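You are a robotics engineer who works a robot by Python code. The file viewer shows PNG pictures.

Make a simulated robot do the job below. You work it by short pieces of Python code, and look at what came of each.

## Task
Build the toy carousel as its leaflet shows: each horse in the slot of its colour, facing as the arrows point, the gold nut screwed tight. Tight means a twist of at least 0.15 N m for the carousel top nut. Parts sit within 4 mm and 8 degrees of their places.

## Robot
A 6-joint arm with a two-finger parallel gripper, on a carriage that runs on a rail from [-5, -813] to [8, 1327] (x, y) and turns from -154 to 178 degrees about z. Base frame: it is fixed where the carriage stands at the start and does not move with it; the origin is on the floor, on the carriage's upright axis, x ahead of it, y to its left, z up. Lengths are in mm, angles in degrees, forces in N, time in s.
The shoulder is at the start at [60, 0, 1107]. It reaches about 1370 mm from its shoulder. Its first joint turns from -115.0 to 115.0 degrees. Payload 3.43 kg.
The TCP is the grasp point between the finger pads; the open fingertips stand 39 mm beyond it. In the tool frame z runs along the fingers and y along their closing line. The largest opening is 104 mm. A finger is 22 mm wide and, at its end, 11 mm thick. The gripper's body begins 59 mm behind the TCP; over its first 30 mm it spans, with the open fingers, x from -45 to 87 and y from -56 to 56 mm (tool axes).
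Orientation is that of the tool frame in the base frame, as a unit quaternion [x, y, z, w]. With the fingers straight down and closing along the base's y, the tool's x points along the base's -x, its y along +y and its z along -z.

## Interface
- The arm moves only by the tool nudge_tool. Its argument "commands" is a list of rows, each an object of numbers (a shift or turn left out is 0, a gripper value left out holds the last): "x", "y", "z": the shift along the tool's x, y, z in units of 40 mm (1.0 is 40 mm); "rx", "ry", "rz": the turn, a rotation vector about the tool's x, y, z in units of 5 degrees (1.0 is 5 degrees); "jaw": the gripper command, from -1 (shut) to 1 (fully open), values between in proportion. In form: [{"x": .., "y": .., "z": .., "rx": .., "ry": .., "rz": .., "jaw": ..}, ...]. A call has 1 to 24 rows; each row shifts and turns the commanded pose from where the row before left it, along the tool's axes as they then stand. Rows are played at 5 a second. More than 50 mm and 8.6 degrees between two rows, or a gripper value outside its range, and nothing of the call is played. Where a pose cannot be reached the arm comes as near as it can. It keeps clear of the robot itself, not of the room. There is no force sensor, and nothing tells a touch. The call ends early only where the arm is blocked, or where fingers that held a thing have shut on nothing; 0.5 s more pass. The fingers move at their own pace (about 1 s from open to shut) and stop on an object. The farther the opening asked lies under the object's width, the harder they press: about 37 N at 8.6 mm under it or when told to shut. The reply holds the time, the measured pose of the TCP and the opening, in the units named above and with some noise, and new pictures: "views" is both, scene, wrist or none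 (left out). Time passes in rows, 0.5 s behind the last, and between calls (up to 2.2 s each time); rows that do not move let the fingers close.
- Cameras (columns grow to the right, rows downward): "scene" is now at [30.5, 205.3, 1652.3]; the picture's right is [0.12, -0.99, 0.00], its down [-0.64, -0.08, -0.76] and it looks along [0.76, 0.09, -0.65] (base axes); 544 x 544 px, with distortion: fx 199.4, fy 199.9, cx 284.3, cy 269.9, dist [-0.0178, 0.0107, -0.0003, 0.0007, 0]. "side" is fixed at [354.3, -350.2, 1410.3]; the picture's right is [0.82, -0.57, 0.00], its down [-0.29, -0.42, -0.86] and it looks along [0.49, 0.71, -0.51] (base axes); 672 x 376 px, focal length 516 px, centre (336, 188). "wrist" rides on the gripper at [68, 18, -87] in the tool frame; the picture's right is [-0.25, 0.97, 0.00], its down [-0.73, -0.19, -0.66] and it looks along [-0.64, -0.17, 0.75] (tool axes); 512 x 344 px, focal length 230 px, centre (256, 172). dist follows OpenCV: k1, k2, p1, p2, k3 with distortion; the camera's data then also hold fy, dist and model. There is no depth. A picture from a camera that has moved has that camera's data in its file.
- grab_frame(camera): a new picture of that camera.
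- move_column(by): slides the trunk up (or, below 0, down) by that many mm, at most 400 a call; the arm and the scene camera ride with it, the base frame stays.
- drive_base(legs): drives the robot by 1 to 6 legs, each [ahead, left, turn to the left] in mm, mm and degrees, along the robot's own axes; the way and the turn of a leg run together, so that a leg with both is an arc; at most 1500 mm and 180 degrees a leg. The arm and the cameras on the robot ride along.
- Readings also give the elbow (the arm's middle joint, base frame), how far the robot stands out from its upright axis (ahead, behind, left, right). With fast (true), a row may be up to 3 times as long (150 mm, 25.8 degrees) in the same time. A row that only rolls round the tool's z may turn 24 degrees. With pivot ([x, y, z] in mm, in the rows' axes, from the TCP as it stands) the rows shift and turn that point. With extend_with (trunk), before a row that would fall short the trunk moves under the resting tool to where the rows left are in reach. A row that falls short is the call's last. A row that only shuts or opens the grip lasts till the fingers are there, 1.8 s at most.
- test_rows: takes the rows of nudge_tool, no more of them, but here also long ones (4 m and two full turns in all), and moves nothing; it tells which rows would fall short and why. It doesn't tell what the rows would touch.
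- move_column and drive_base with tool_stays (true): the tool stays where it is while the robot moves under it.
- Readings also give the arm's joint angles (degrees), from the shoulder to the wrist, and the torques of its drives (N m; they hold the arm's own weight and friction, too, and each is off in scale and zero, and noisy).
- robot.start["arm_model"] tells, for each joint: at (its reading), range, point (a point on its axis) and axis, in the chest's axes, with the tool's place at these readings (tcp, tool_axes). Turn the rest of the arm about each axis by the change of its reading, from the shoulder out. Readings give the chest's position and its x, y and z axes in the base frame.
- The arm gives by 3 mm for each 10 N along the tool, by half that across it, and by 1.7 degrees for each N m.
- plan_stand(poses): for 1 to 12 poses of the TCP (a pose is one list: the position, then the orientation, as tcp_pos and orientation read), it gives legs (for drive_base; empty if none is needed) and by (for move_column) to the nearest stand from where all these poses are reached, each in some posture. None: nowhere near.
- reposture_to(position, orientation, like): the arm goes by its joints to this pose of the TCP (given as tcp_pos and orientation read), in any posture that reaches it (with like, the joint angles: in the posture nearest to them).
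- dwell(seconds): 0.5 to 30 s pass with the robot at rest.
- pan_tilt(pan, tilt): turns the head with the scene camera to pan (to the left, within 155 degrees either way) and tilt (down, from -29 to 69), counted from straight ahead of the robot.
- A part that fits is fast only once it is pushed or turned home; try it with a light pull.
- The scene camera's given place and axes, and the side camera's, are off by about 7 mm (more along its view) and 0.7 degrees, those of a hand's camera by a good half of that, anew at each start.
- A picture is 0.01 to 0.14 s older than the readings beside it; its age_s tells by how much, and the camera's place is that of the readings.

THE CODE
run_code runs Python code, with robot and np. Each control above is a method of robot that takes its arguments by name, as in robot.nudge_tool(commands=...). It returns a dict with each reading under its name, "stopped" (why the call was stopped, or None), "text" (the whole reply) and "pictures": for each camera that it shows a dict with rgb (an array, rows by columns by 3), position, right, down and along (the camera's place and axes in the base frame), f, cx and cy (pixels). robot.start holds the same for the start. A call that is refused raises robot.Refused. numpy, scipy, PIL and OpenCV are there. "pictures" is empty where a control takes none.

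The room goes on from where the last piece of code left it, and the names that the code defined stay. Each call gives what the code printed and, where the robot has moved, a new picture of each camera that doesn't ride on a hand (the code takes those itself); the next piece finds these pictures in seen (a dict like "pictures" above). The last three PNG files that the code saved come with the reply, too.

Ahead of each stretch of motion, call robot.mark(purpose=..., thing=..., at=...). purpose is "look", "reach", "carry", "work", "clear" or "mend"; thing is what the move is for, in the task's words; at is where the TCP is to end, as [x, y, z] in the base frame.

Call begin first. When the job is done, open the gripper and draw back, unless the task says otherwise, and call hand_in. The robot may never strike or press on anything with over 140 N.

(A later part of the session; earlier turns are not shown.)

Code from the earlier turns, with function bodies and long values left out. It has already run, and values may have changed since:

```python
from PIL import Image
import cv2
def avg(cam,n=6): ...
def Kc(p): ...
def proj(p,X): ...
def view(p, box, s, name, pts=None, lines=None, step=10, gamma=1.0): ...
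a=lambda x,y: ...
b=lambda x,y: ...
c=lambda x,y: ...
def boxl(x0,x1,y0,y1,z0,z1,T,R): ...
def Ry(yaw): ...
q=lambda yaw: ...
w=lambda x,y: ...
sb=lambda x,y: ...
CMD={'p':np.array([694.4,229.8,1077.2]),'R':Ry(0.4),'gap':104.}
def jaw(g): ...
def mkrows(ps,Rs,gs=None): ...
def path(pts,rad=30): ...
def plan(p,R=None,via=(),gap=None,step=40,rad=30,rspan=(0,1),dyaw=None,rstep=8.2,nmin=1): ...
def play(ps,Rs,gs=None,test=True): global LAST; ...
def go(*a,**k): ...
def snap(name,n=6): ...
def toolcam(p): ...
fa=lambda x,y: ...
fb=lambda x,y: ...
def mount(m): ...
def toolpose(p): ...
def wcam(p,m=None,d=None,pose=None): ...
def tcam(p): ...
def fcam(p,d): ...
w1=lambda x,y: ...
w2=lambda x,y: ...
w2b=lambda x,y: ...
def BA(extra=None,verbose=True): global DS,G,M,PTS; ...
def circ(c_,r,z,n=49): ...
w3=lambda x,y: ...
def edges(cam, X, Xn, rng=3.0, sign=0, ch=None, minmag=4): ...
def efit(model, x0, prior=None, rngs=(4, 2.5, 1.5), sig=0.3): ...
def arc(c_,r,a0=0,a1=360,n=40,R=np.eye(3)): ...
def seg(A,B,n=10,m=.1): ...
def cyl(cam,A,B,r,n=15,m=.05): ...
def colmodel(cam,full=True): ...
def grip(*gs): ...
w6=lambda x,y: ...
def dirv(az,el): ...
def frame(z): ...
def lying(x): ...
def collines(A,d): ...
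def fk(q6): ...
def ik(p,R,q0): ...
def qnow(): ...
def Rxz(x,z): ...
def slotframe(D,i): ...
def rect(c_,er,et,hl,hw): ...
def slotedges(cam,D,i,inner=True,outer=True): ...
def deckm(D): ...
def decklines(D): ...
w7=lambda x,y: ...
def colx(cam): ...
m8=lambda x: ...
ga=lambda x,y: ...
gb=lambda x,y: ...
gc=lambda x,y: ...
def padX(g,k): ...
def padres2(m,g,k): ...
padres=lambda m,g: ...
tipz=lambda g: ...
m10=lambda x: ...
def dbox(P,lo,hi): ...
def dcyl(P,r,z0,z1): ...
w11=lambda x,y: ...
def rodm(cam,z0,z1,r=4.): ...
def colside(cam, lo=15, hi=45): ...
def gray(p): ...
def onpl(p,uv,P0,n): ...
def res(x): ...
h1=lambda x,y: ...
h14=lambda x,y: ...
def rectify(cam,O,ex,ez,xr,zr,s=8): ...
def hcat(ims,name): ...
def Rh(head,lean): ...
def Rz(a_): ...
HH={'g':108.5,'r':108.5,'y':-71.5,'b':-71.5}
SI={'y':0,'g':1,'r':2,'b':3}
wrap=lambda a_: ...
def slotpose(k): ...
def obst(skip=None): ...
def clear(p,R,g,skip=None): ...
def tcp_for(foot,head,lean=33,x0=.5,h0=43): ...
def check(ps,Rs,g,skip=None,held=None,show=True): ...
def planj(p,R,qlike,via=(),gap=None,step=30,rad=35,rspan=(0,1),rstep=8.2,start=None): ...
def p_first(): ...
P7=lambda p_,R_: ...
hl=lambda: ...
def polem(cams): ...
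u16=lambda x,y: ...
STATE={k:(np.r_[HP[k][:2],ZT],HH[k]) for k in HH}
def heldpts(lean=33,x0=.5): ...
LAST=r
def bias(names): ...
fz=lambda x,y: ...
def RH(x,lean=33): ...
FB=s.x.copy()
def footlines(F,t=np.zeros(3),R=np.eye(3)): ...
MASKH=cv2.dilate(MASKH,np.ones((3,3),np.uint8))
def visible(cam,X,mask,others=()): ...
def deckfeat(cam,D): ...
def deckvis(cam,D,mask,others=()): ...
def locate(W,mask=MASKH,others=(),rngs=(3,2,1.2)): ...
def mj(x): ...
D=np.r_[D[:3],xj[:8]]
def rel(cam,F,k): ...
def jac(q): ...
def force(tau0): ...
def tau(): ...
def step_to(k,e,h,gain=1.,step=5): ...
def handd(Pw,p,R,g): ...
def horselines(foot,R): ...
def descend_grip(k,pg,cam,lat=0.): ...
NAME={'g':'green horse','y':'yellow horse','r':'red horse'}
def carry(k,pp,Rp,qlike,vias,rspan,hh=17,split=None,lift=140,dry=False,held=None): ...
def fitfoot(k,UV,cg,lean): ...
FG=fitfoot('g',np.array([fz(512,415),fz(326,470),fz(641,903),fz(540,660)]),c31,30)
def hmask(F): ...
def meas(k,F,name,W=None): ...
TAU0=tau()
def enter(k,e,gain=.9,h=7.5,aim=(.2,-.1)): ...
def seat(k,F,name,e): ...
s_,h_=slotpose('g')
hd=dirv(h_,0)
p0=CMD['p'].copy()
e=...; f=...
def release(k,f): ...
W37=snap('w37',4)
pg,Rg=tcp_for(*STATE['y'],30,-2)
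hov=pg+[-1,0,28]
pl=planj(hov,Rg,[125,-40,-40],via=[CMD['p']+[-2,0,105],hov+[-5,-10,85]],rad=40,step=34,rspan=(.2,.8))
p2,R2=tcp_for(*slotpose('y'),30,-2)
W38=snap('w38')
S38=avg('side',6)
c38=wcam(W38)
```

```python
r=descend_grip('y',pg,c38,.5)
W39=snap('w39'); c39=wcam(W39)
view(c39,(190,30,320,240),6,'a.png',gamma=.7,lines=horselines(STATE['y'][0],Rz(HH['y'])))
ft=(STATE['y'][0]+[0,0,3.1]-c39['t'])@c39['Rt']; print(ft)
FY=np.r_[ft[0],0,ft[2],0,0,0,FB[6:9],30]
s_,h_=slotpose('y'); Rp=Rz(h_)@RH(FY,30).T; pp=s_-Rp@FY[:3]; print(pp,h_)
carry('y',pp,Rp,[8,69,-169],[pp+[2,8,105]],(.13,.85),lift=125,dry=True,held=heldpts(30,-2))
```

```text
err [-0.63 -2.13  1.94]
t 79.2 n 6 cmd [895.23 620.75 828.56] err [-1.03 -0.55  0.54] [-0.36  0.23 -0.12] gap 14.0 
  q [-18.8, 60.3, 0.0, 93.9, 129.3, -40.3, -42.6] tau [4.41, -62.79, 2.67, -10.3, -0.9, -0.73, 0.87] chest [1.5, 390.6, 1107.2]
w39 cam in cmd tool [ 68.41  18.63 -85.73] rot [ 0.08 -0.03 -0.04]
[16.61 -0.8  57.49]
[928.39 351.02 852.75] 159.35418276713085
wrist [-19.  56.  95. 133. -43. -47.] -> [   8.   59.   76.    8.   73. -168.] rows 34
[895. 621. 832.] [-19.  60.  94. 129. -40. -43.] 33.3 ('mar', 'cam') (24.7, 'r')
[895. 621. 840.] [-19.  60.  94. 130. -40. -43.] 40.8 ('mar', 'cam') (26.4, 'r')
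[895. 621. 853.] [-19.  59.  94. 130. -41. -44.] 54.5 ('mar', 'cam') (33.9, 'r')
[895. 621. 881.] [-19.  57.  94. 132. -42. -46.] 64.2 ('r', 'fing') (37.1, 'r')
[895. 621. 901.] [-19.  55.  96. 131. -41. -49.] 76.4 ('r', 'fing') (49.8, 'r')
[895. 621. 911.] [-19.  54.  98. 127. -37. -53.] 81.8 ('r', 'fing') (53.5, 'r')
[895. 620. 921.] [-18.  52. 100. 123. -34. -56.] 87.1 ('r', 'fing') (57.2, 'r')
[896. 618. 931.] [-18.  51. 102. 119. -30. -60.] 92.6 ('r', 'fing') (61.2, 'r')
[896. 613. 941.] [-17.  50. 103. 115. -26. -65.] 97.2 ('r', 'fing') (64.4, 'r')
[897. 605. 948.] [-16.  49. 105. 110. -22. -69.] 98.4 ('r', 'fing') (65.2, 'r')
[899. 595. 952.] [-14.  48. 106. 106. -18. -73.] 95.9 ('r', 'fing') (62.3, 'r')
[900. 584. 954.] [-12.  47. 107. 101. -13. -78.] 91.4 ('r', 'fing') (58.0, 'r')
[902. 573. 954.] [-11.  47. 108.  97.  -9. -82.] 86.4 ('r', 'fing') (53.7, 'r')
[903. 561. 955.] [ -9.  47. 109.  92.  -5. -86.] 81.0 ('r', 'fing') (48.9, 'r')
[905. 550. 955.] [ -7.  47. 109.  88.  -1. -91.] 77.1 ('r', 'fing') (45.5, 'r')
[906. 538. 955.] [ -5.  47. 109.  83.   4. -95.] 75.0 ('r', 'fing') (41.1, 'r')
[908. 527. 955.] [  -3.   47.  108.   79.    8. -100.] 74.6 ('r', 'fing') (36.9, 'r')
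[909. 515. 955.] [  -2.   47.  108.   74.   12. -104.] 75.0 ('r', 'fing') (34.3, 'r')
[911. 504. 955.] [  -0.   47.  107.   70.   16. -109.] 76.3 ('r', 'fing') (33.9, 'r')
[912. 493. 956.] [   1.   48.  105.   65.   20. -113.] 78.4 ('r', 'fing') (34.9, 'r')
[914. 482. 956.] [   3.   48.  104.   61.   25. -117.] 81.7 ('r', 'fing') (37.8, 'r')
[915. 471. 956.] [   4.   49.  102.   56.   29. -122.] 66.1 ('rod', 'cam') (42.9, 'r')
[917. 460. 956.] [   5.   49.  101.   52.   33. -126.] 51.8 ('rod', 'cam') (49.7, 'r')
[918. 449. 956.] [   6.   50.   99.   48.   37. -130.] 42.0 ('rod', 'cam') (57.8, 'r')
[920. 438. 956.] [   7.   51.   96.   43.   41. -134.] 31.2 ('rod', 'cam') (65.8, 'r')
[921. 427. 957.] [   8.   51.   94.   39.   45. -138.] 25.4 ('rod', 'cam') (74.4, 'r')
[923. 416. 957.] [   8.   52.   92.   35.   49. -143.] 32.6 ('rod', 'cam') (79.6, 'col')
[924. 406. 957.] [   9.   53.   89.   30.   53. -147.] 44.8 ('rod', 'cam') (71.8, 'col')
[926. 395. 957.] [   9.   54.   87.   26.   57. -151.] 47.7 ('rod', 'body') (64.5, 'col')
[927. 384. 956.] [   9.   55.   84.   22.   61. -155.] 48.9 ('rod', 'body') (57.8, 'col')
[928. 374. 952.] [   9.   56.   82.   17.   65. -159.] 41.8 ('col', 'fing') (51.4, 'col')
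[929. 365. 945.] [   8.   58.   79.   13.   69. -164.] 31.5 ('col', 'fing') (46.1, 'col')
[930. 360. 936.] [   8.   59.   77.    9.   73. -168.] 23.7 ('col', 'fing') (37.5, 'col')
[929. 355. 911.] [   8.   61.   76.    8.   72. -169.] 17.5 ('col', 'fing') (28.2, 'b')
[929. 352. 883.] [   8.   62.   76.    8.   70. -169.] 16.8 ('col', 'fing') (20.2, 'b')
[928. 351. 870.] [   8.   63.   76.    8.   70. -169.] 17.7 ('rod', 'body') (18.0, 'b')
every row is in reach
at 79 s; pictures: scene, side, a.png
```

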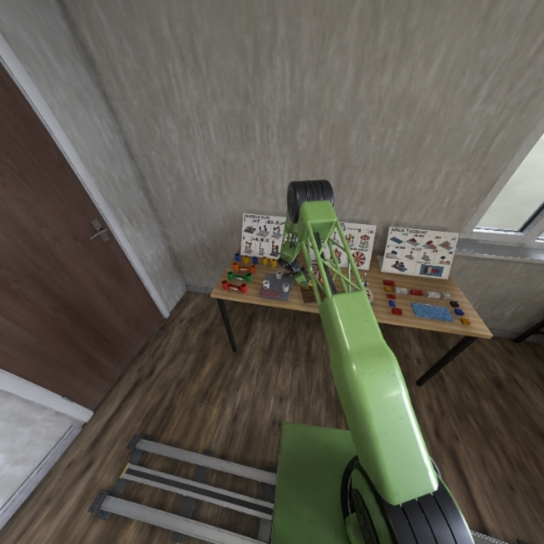

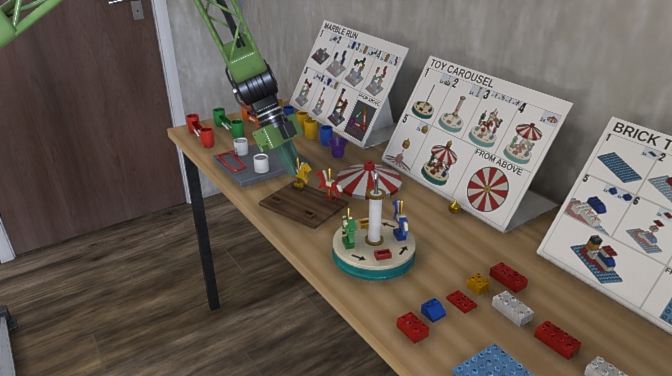

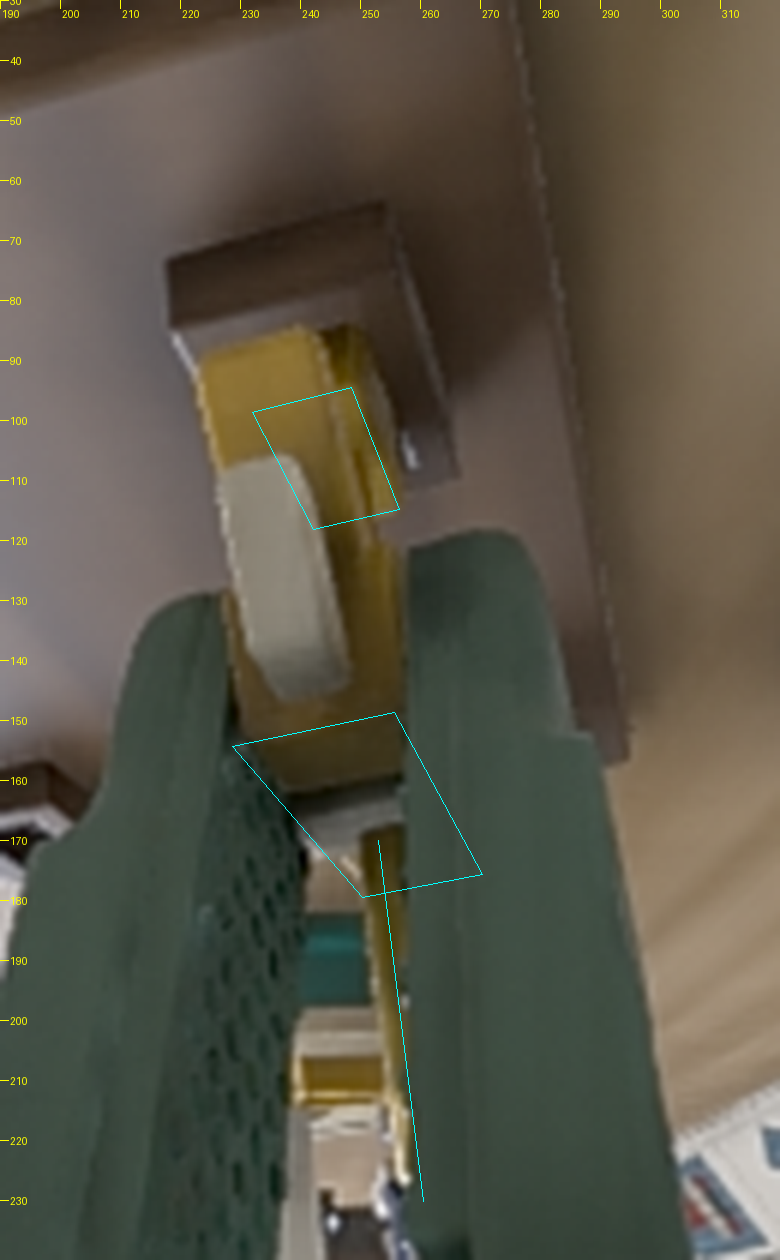

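```python
BI=np.array([0,-.7,1.5])
carry('y',pp-BI,Rp,[8,69,-169],[pp+[2,8,115]],(.13,.85),lift=130,hh=18)
W40=snap('w40'); S40=avg('side',8); c40=wcam(W40)
view(c40,(0,0,512,344),2.5,'a.png',step=20,lines=decklines(D),gamma=.8)
view(c40,(205,40,285,130),12,'b.png',gamma=.7)
view(fcam(S40,DS),(310,130,450,280),7,'c.png')
```

```text
wrist [-19.  55.  95. 133. -43. -47.] -> [   8.   59.   76.    8.   73. -168.] rows 34
t 82.2 n 12 cmd [900.05 584.86 959.64] err [-1.45 -0.66  0.76] [-0.15  0.08  0.22] gap 14.0 
  q [-12.5, 46.7, 0.0, 107.7, 100.9, -13.5, -77.2] tau [4.03, -55.24, 2.65, -12.13, -0.91, -0.4, 0.96] chest [1.5, 390.5, 1107.2]
t 87.6 n 24 cmd [928.39 351.72 869.25] err [-0.49 -1.12 -2.25] [-0.05 -0.08  0.03] gap 14.0 
  q [8.4, 63.3, 0.0, 76.6, 8.3, 69.3, -169.3] tau [4.16, -67.52, 2.52, -13.3, -0.48, 0.6, 0.9] chest [1.8, 390.6, 1107.2]
w40 cam in cmd tool [ 68.68  19.65 -85.44] rot [-0.11  0.09 -0.04]
at 88 s; pictures: scene, side, a.png, b.png, c.png
```

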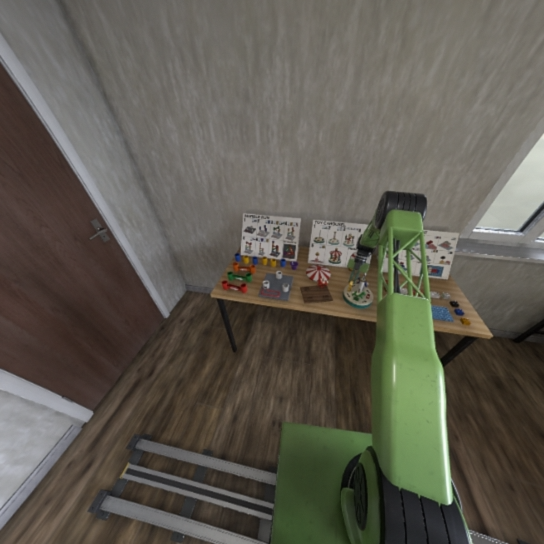

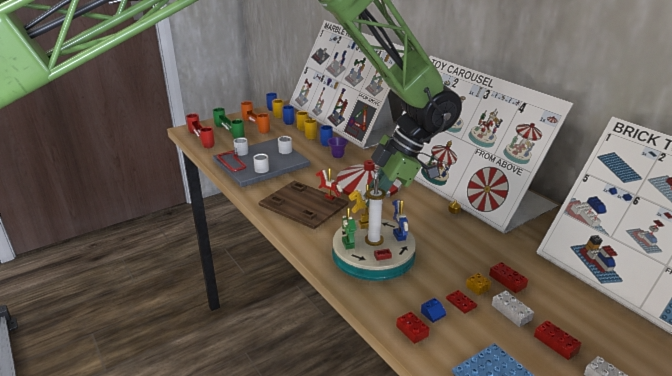

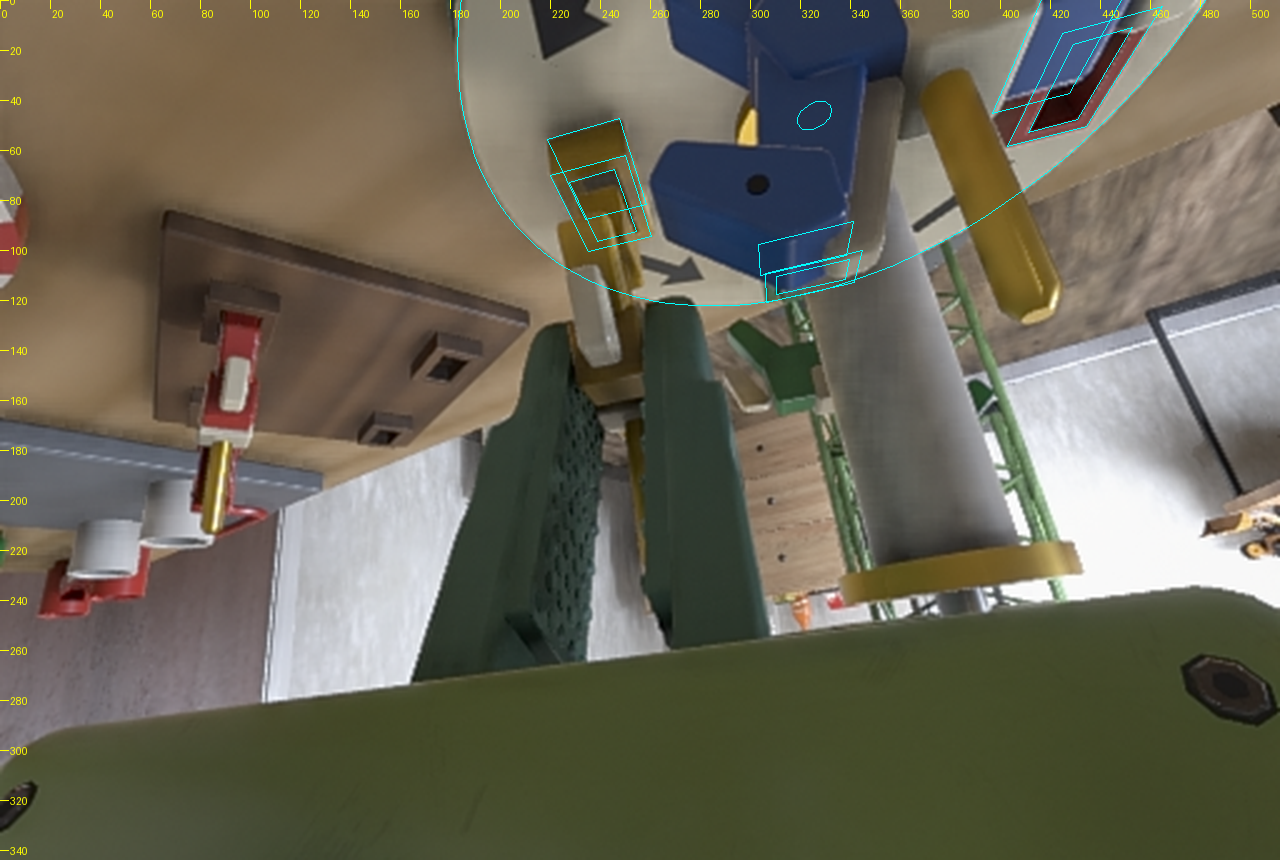

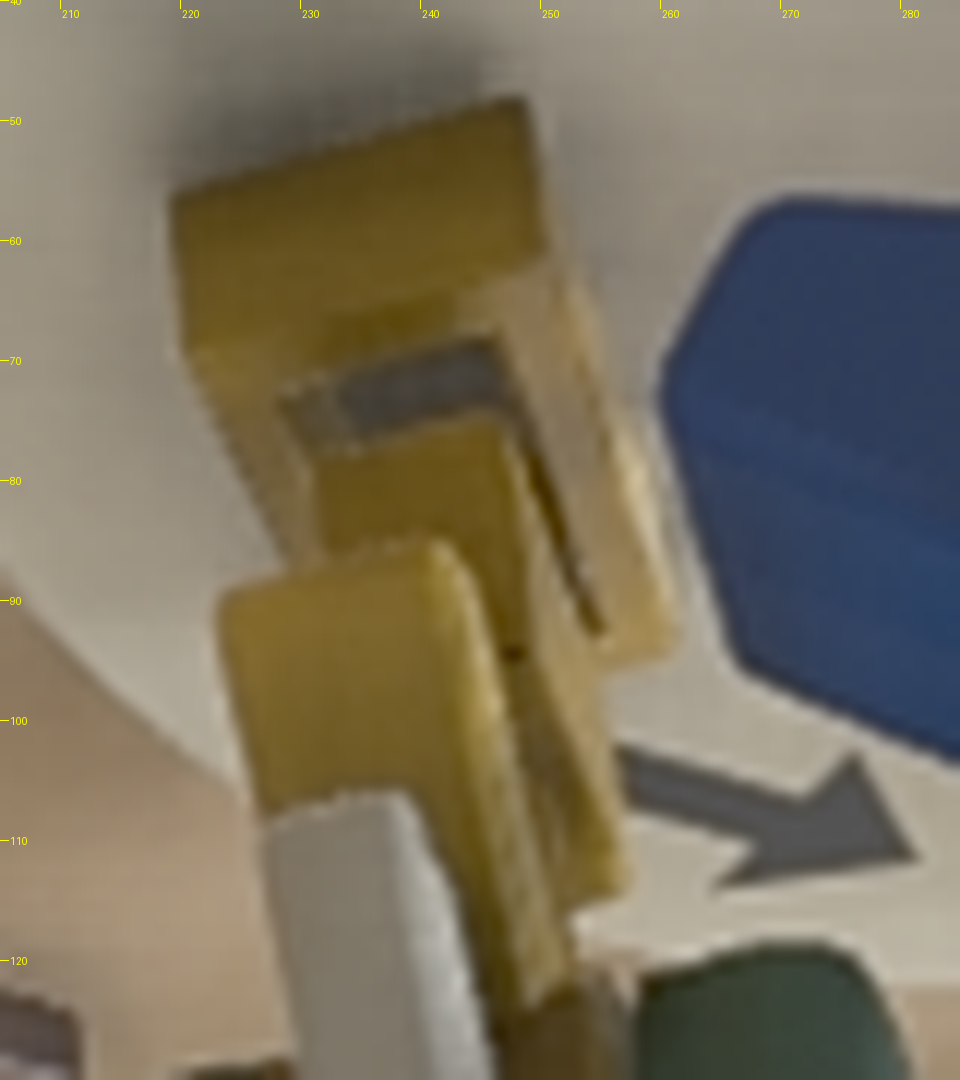

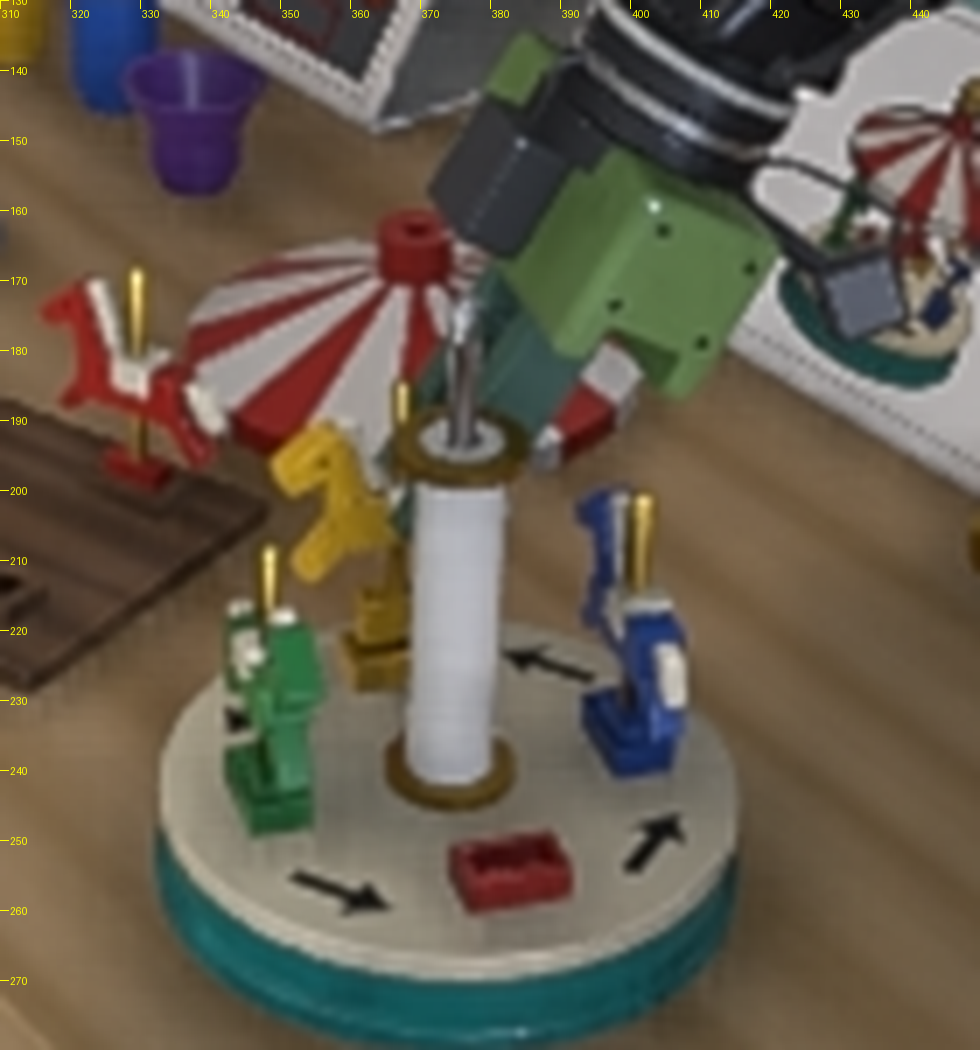

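```python
print(clear(pp,Rp,27,'y'))
FY=fitfoot('y',np.array([fz(503,408),fz(312,462),fz(632,892),fz(530,652)]),c39,30)
def meas(k,F,name,W=None):
    W=snap(name,4) if W is None else W
    oth=[((STATE[j][0]+dirv(STATE[j][1],0)*x)[:2],13) for j in STATE if j!=k and STATE[j][0][2]>780 for x in (-22,0,22)]
    c_,mm=locate(W,hmask(F),others=oth); e,er=rel(c_,F,k); f=force(TAU0)
    view(c_,(205,30,285,120),12,'b.png',gamma=.6,lines=footlines(F,c_['t'],c_['Rt'])[:2]+decklines(D)[3+3*SI[k]:5+3*SI[k]]); return e,er,f
TAU0=tau(); e,er,f=meas('y',FY,'w40',W40); Image.open('b.png').save('a.png')
c40=wcam(W40)
view(fcam(S40,DS),(352,205,377,232),30,'c.png',lines=decklines(D)[3:5]+footlines(FY,c40['t'],c40['Rt']),step=5)
assert clear(pp,Rp,14,'y')[0]>5 and max(abs(e[:2]))<2
enter('y',e,.7,h=8.5,aim=(0,-.1)); e,er,f=meas('y',FY,'w41')
if e[2]<9.3 and f[2]<4:
    e,er,f=seat('y',FY,'w42',e)
```

```text
(np.float64(9.3), 'b', 'fing')
foot [16.68 -0.17 57.34  0.09  0.08  0.12] moved [-0.14  0.63 -0.16] [-0.38  0.21 -0.19 -0.36 -0.09  0.62  0.88 -0.35]
fit [ 2.17 -1.73  2.65  0.06  0.01  0.02] +- [0.34 0.26 0.36 0.14 0.14 0.14] n 90 med 0.12
foot in slot frame (along, left, up) [-2.36  1.41 17.13] rot [0.11 0.15 0.23]
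force on hand ~ [-0. -0. -0.]
Traceback (most recent call last):
  File "code65", line 12, in <module>
    assert clear(pp,Rp,14,'y')[0]>5 and max(abs(e[:2]))<2
           ^^^^^^^^^^^^^^^^^^^^^^^^^^^^^^^^^^^^^^^^^^^^^^
AssertionError
at 88 s; pictures: b.png, a.png, c.png
```

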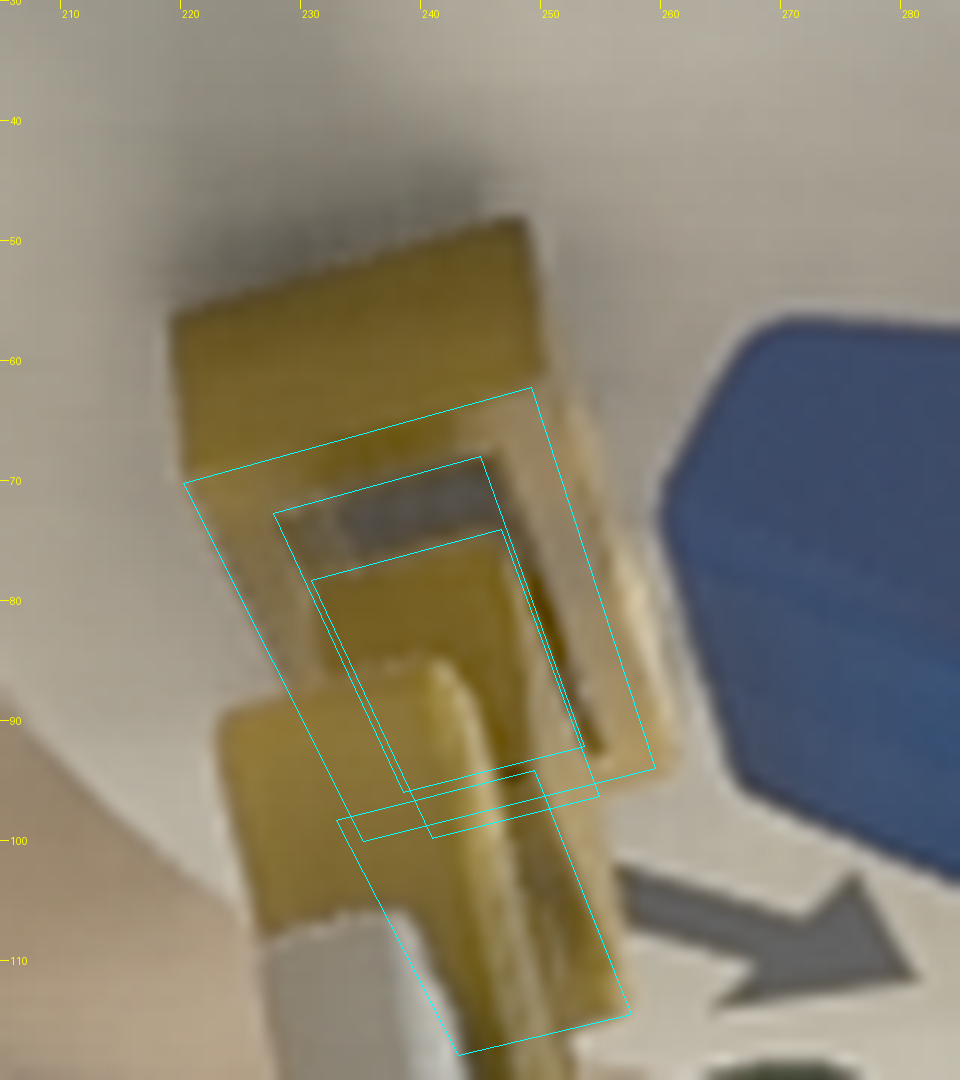

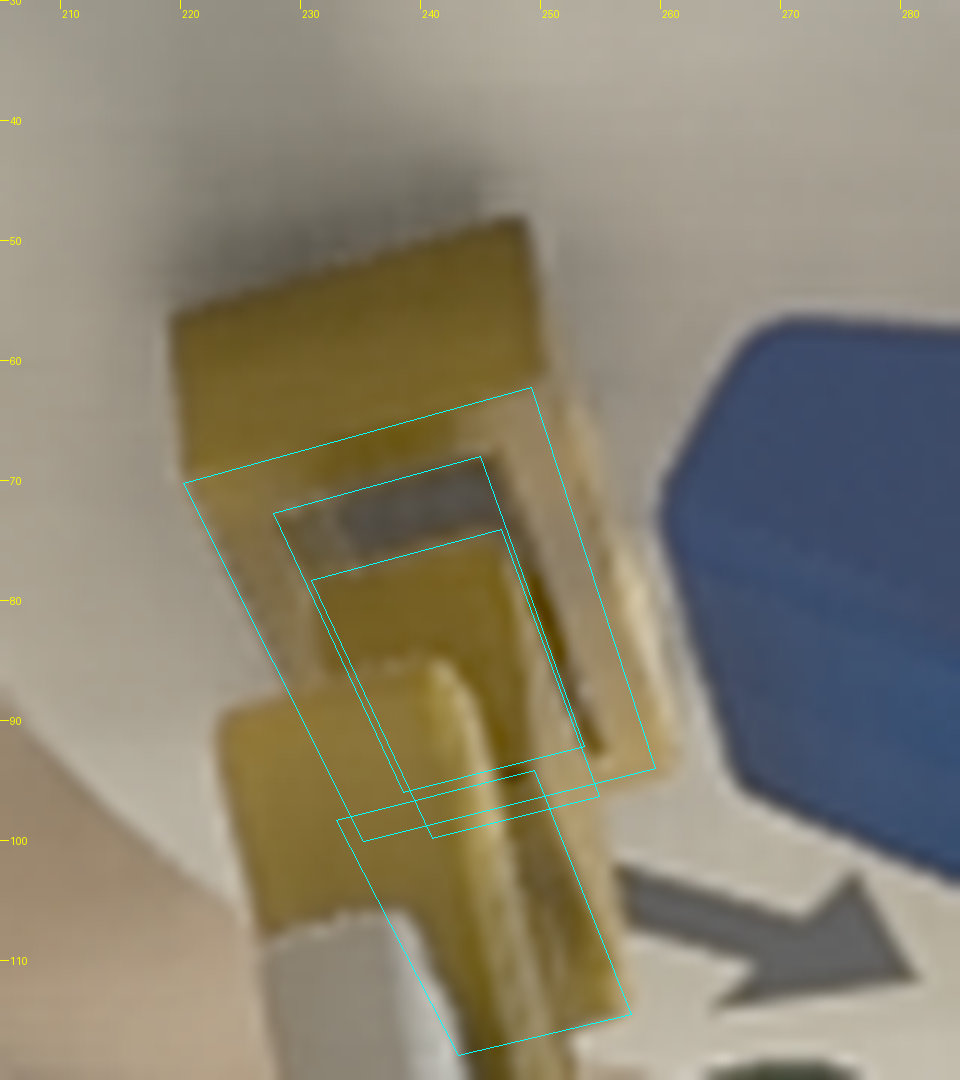

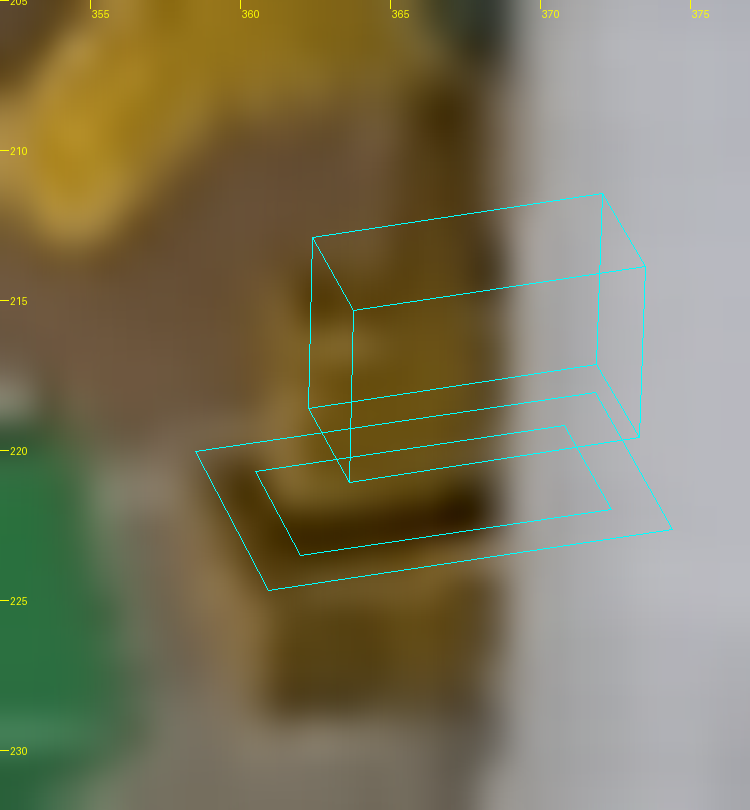

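```python
def locate(W,mask=MASKH,others=(),rngs=(1.8,1.3,1.2),d0=None):
    W['d']=np.zeros(6); V=deckvis(wcam(W),D,mask,others)
    m=lambda x:[(c_,X[v],Xn[v]) for (c_,X,Xn),v in zip(deckfeat(wcam(W,d=x),D),V) if v.any()]
    mu=np.array([.3,0,.6,0,0,0])
    W['d']=efit(m,mu if d0 is None else d0,prior=lambda x:np.repeat((x-mu)/[.35,.35,.35,.1,.1,.1]/6,36),rngs=rngs)
    return wcam(W),m(W['d'])
def colmask(W,hue):
    hsv=cv2.cvtColor(W['rgb'],cv2.COLOR_RGB2HSV); m=((np.abs(hsv[...,0].astype(int)-hue)<15)&(hsv[...,1]>70)).astype(np.uint8)
    return cv2.dilate(cv2.morphologyEx(m,cv2.MORPH_OPEN,np.ones((5,5),np.uint8)),np.ones((5,5),np.uint8))
def meas(k,F,name,W=None,hue=None):
    W=snap(name,4) if W is None else W
    hue={'y':112,'r':68}[k]
    oth=[(STATE[j][0][:2],5) for j in STATE if j!=k and STATE[j][0][2]>780]
    c_,mm=locate(W,hmask(F)|colmask(W,hue),others=oth); e,er=rel(c_,F,k); f=force(TAU0)
    view(c_,(170,0,500,140),4,'a.png',gamma=.8,pts=np.vstack([m[1] for m in mm]),step=20)
    view(c_,(205,30,285,120),12,'b.png',gamma=.6,lines=footlines(F,c_['t'],c_['Rt'])[:2]+decklines(D)[3+3*SI[k]:5+3*SI[k]]); return e,er,f
e,er,f=meas('y',FY,'w40',W40); c40=wcam(W40)
view(fcam(S40,DS),(352,205,377,232),30,'c.png',lines=decklines(D)[3:5]+footlines(FY,c40['t'],c40['Rt']),step=5)
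c_,er_,et_=slotframe(D,0); X=np.array([c_-et_*D[6]+er_*D[7],c_-et_*D[6]-er_*D[7],c_+et_*D[6]-er_*D[7]+[0,0,D[5]],c_-et_*D[8]-er_*D[9]+[0,0,D[5]]])
print(proj(c40,X)-np.array([fz(167,200),fz(528,91),fz(672,655),fz(497,331)]))
```

```text
fit [ 0.26 -0.25  0.3   0.13 -0.1  -0.07] +- [0.12 0.14 0.1  0.06 0.06 0.07] n 303 med 0.04
foot in slot frame (along, left, up) [-0.13  0.58 14.75] rot [0.01 0.23 0.13]
force on hand ~ [-0. -0. -0.]
[[ 0.36 -0.75]
 [-0.9   0.04]
 [-0.36 -0.05]
 [-0.58  0.48]]
at 88 s; pictures: a.png, b.png, c.png
```

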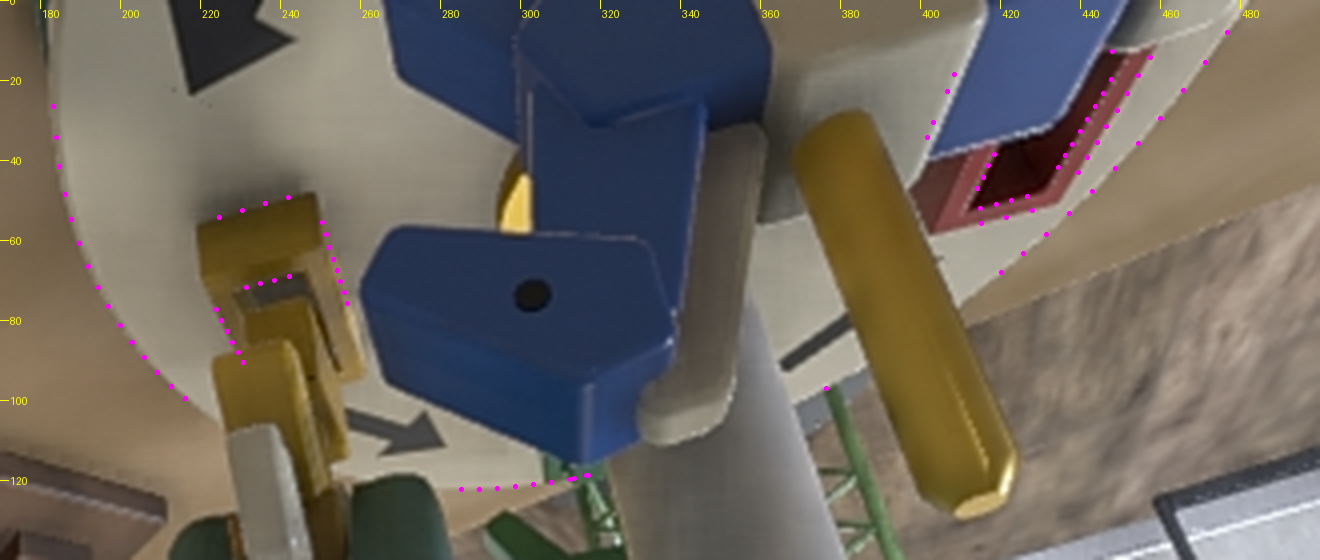

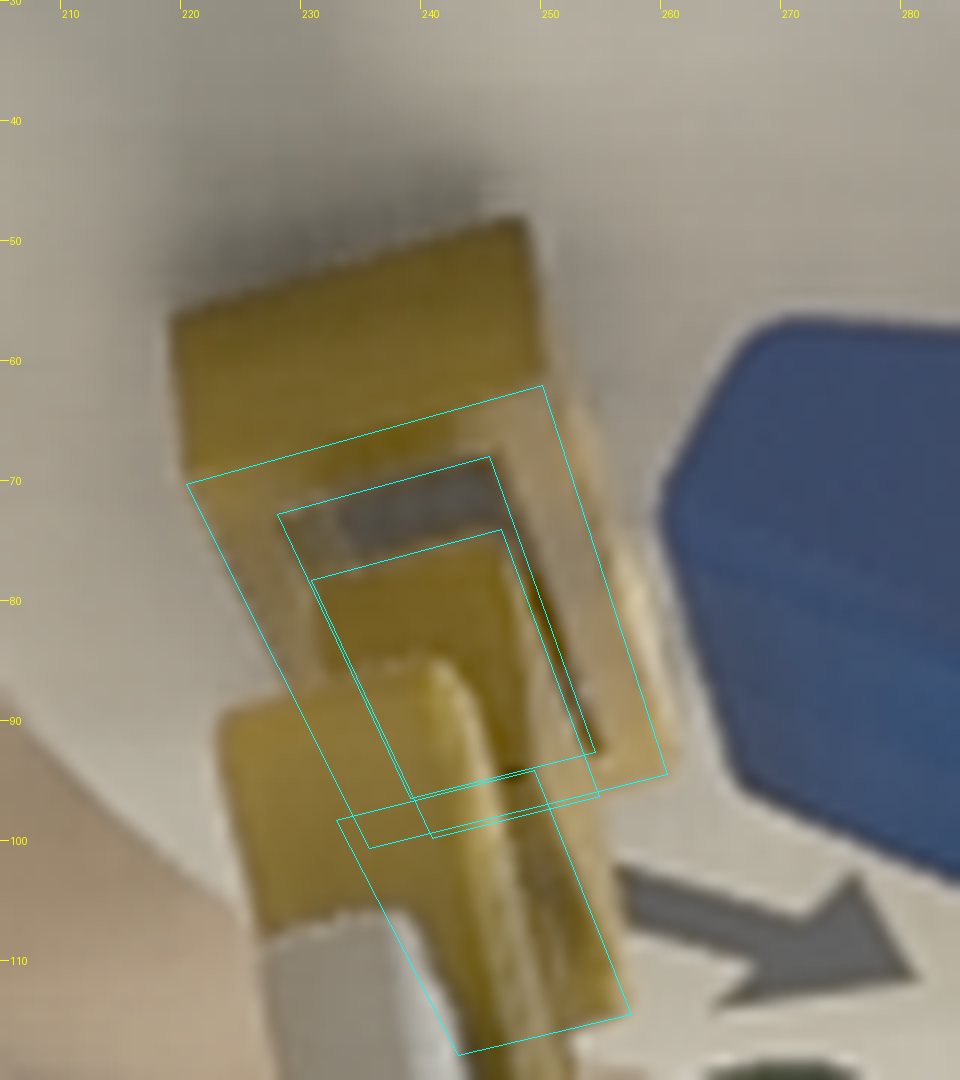

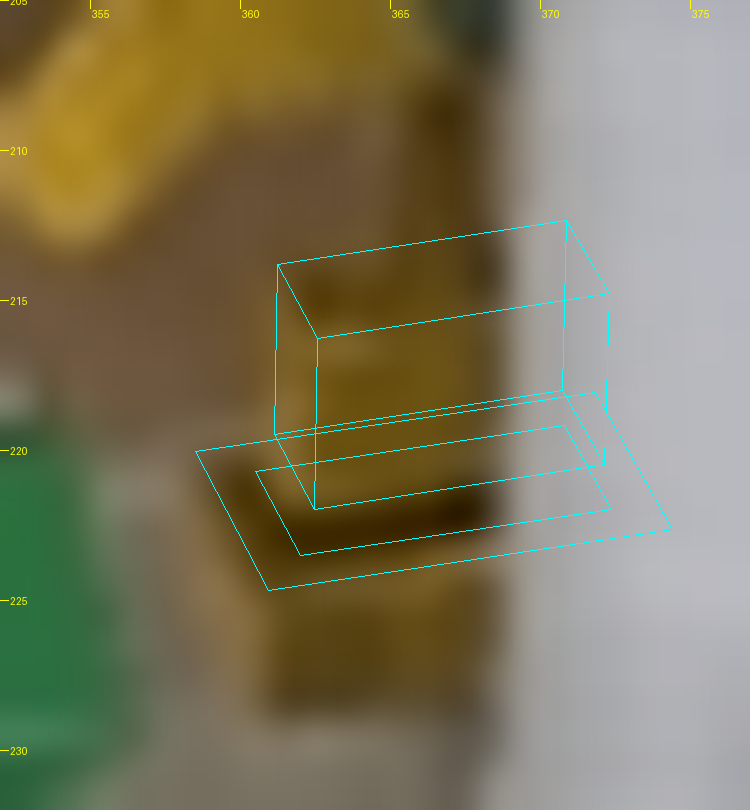

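```python
enter('y',e,.8,h=8,aim=(-.3,0)); e,er,f=meas('y',FY,'w41')
if e[2]<9.3 and f[2]<4:
    e,er,f=seat('y',FY,'w42',e)
```

```text
t 88.5 n 3 cmd [928.68 352.1  862.5 ] err [ 0.12 -2.2   0.  ] [-0.03 -0.09  0.14] gap 14.0 
  q [8.3, 63.7, 0.0, 76.4, 8.4, 69.1, -169.3] tau [3.52, -66.88, 2.9, -13.24, -0.53, 0.42, 0.93] chest [1.6, 390.6, 1107.2]
w41 cam in cmd tool [ 67.13  17.85 -86.8 ] rot [-0.07  0.14 -0.04]
fit [ 0.46 -0.22  0.64  0.14 -0.04 -0.07] +- [0.14 0.14 0.12 0.06 0.07 0.07] n 283 med 0.03
foot in slot frame (along, left, up) [-0.59 -0.55 10.41] rot [-0.01  0.22  0.11]
force on hand ~ [-0.4 -0.4  1. ]
at 89 s; pictures: scene, side, a.png, b.png
```

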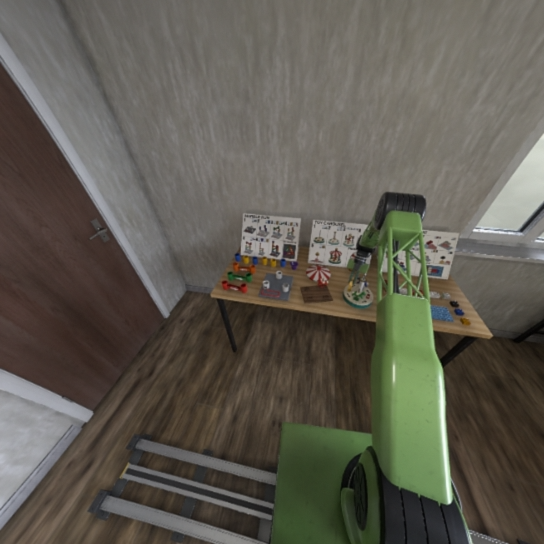

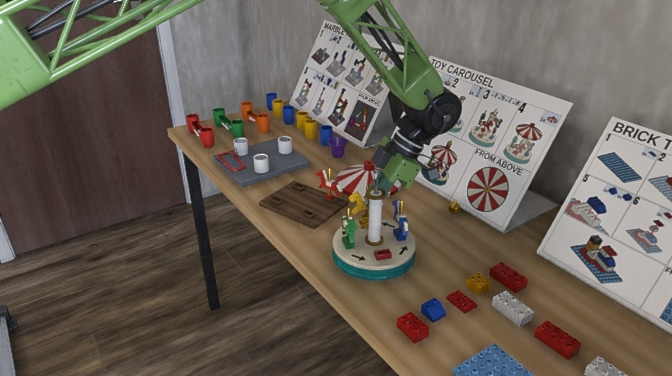

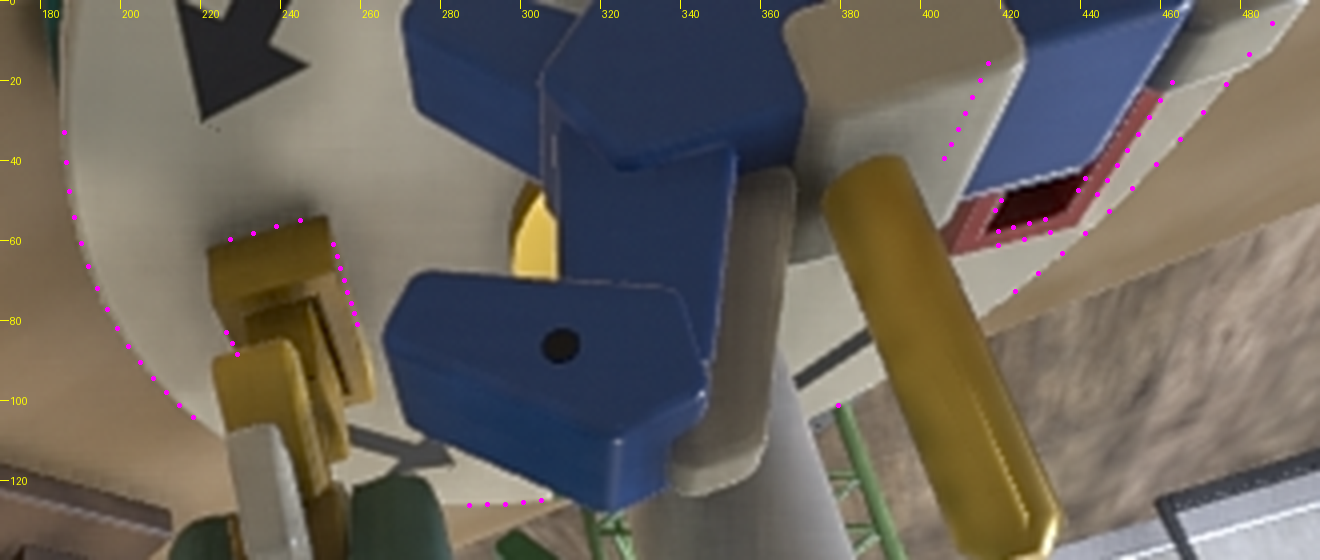

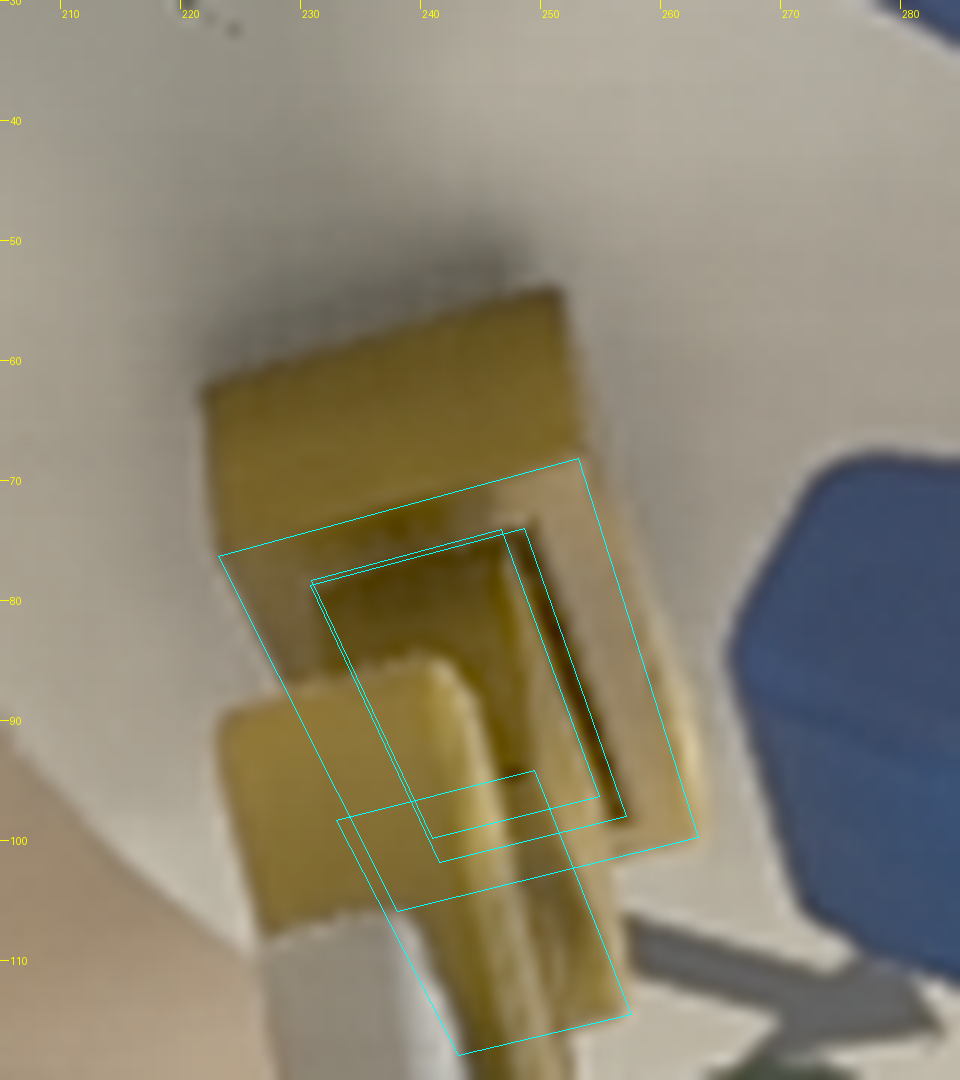

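```python
enter('y',e,.9,h=6.5,aim=(-.2,0)); e,er,f=meas('y',FY,'w42')
if e[2]<9.3 and f[2]<5:
    e,er,f=seat('y',FY,'w43',e)
```

```text
t 89.3 n 3 cmd [928.18 351.76 858.59] err [-0.98 -1.56  1.31] [-0.01  0.02  0.15] gap 14.0 
  q [8.3, 63.8, 0.0, 76.6, 8.4, 68.9, -169.3] tau [4.51, -67.73, 2.6, -13.2, -0.34, 0.6, 0.89] chest [1.6, 390.6, 1107.2]
w42 cam in cmd tool [ 65.93  18.13 -87.16] rot [-0.14  0.12 -0.01]
fit [ 0.84 -0.16  0.54  0.14 -0.1  -0.07] +- [0.14 0.14 0.12 0.07 0.08 0.07] n 275 med 0.05
foot in slot frame (along, left, up) [ 0.45 -0.1   7.51] rot [0.04 0.25 0.13]
force on hand ~ [-0.   0.  -0.2]
t 90.2 n 4 cmd [928.18 351.76 849.08] err [ 0.22 -1.16  4.12] [0.13 0.14 0.1 ] gap 14.0 
  q [8.3, 64.3, 0.0, 76.3, 8.4, 68.8, -169.3] tau [1.67, -59.6, 2.53, -11.3, -0.27, -0.7, 0.81] chest [1.2, 390.5, 1107.4]
w43 cam in cmd tool [ 65.27  18.28 -88.63] rot [-0.05 -0.05  0.12]
fit [ 0.61  0.1   0.45  0.1  -0.03  0.07] +- [0.16 0.18 0.17 0.08 0.09 0.09] n 246 med 0.04
foot in slot frame (along, left, up) [ 0.45 -0.68  0.32] rot [0.09 0.03 0.12]
force on hand ~ [-1.3 -2.4 10. ]
at 90 s; pictures: scene, side, a.png, b.png
```

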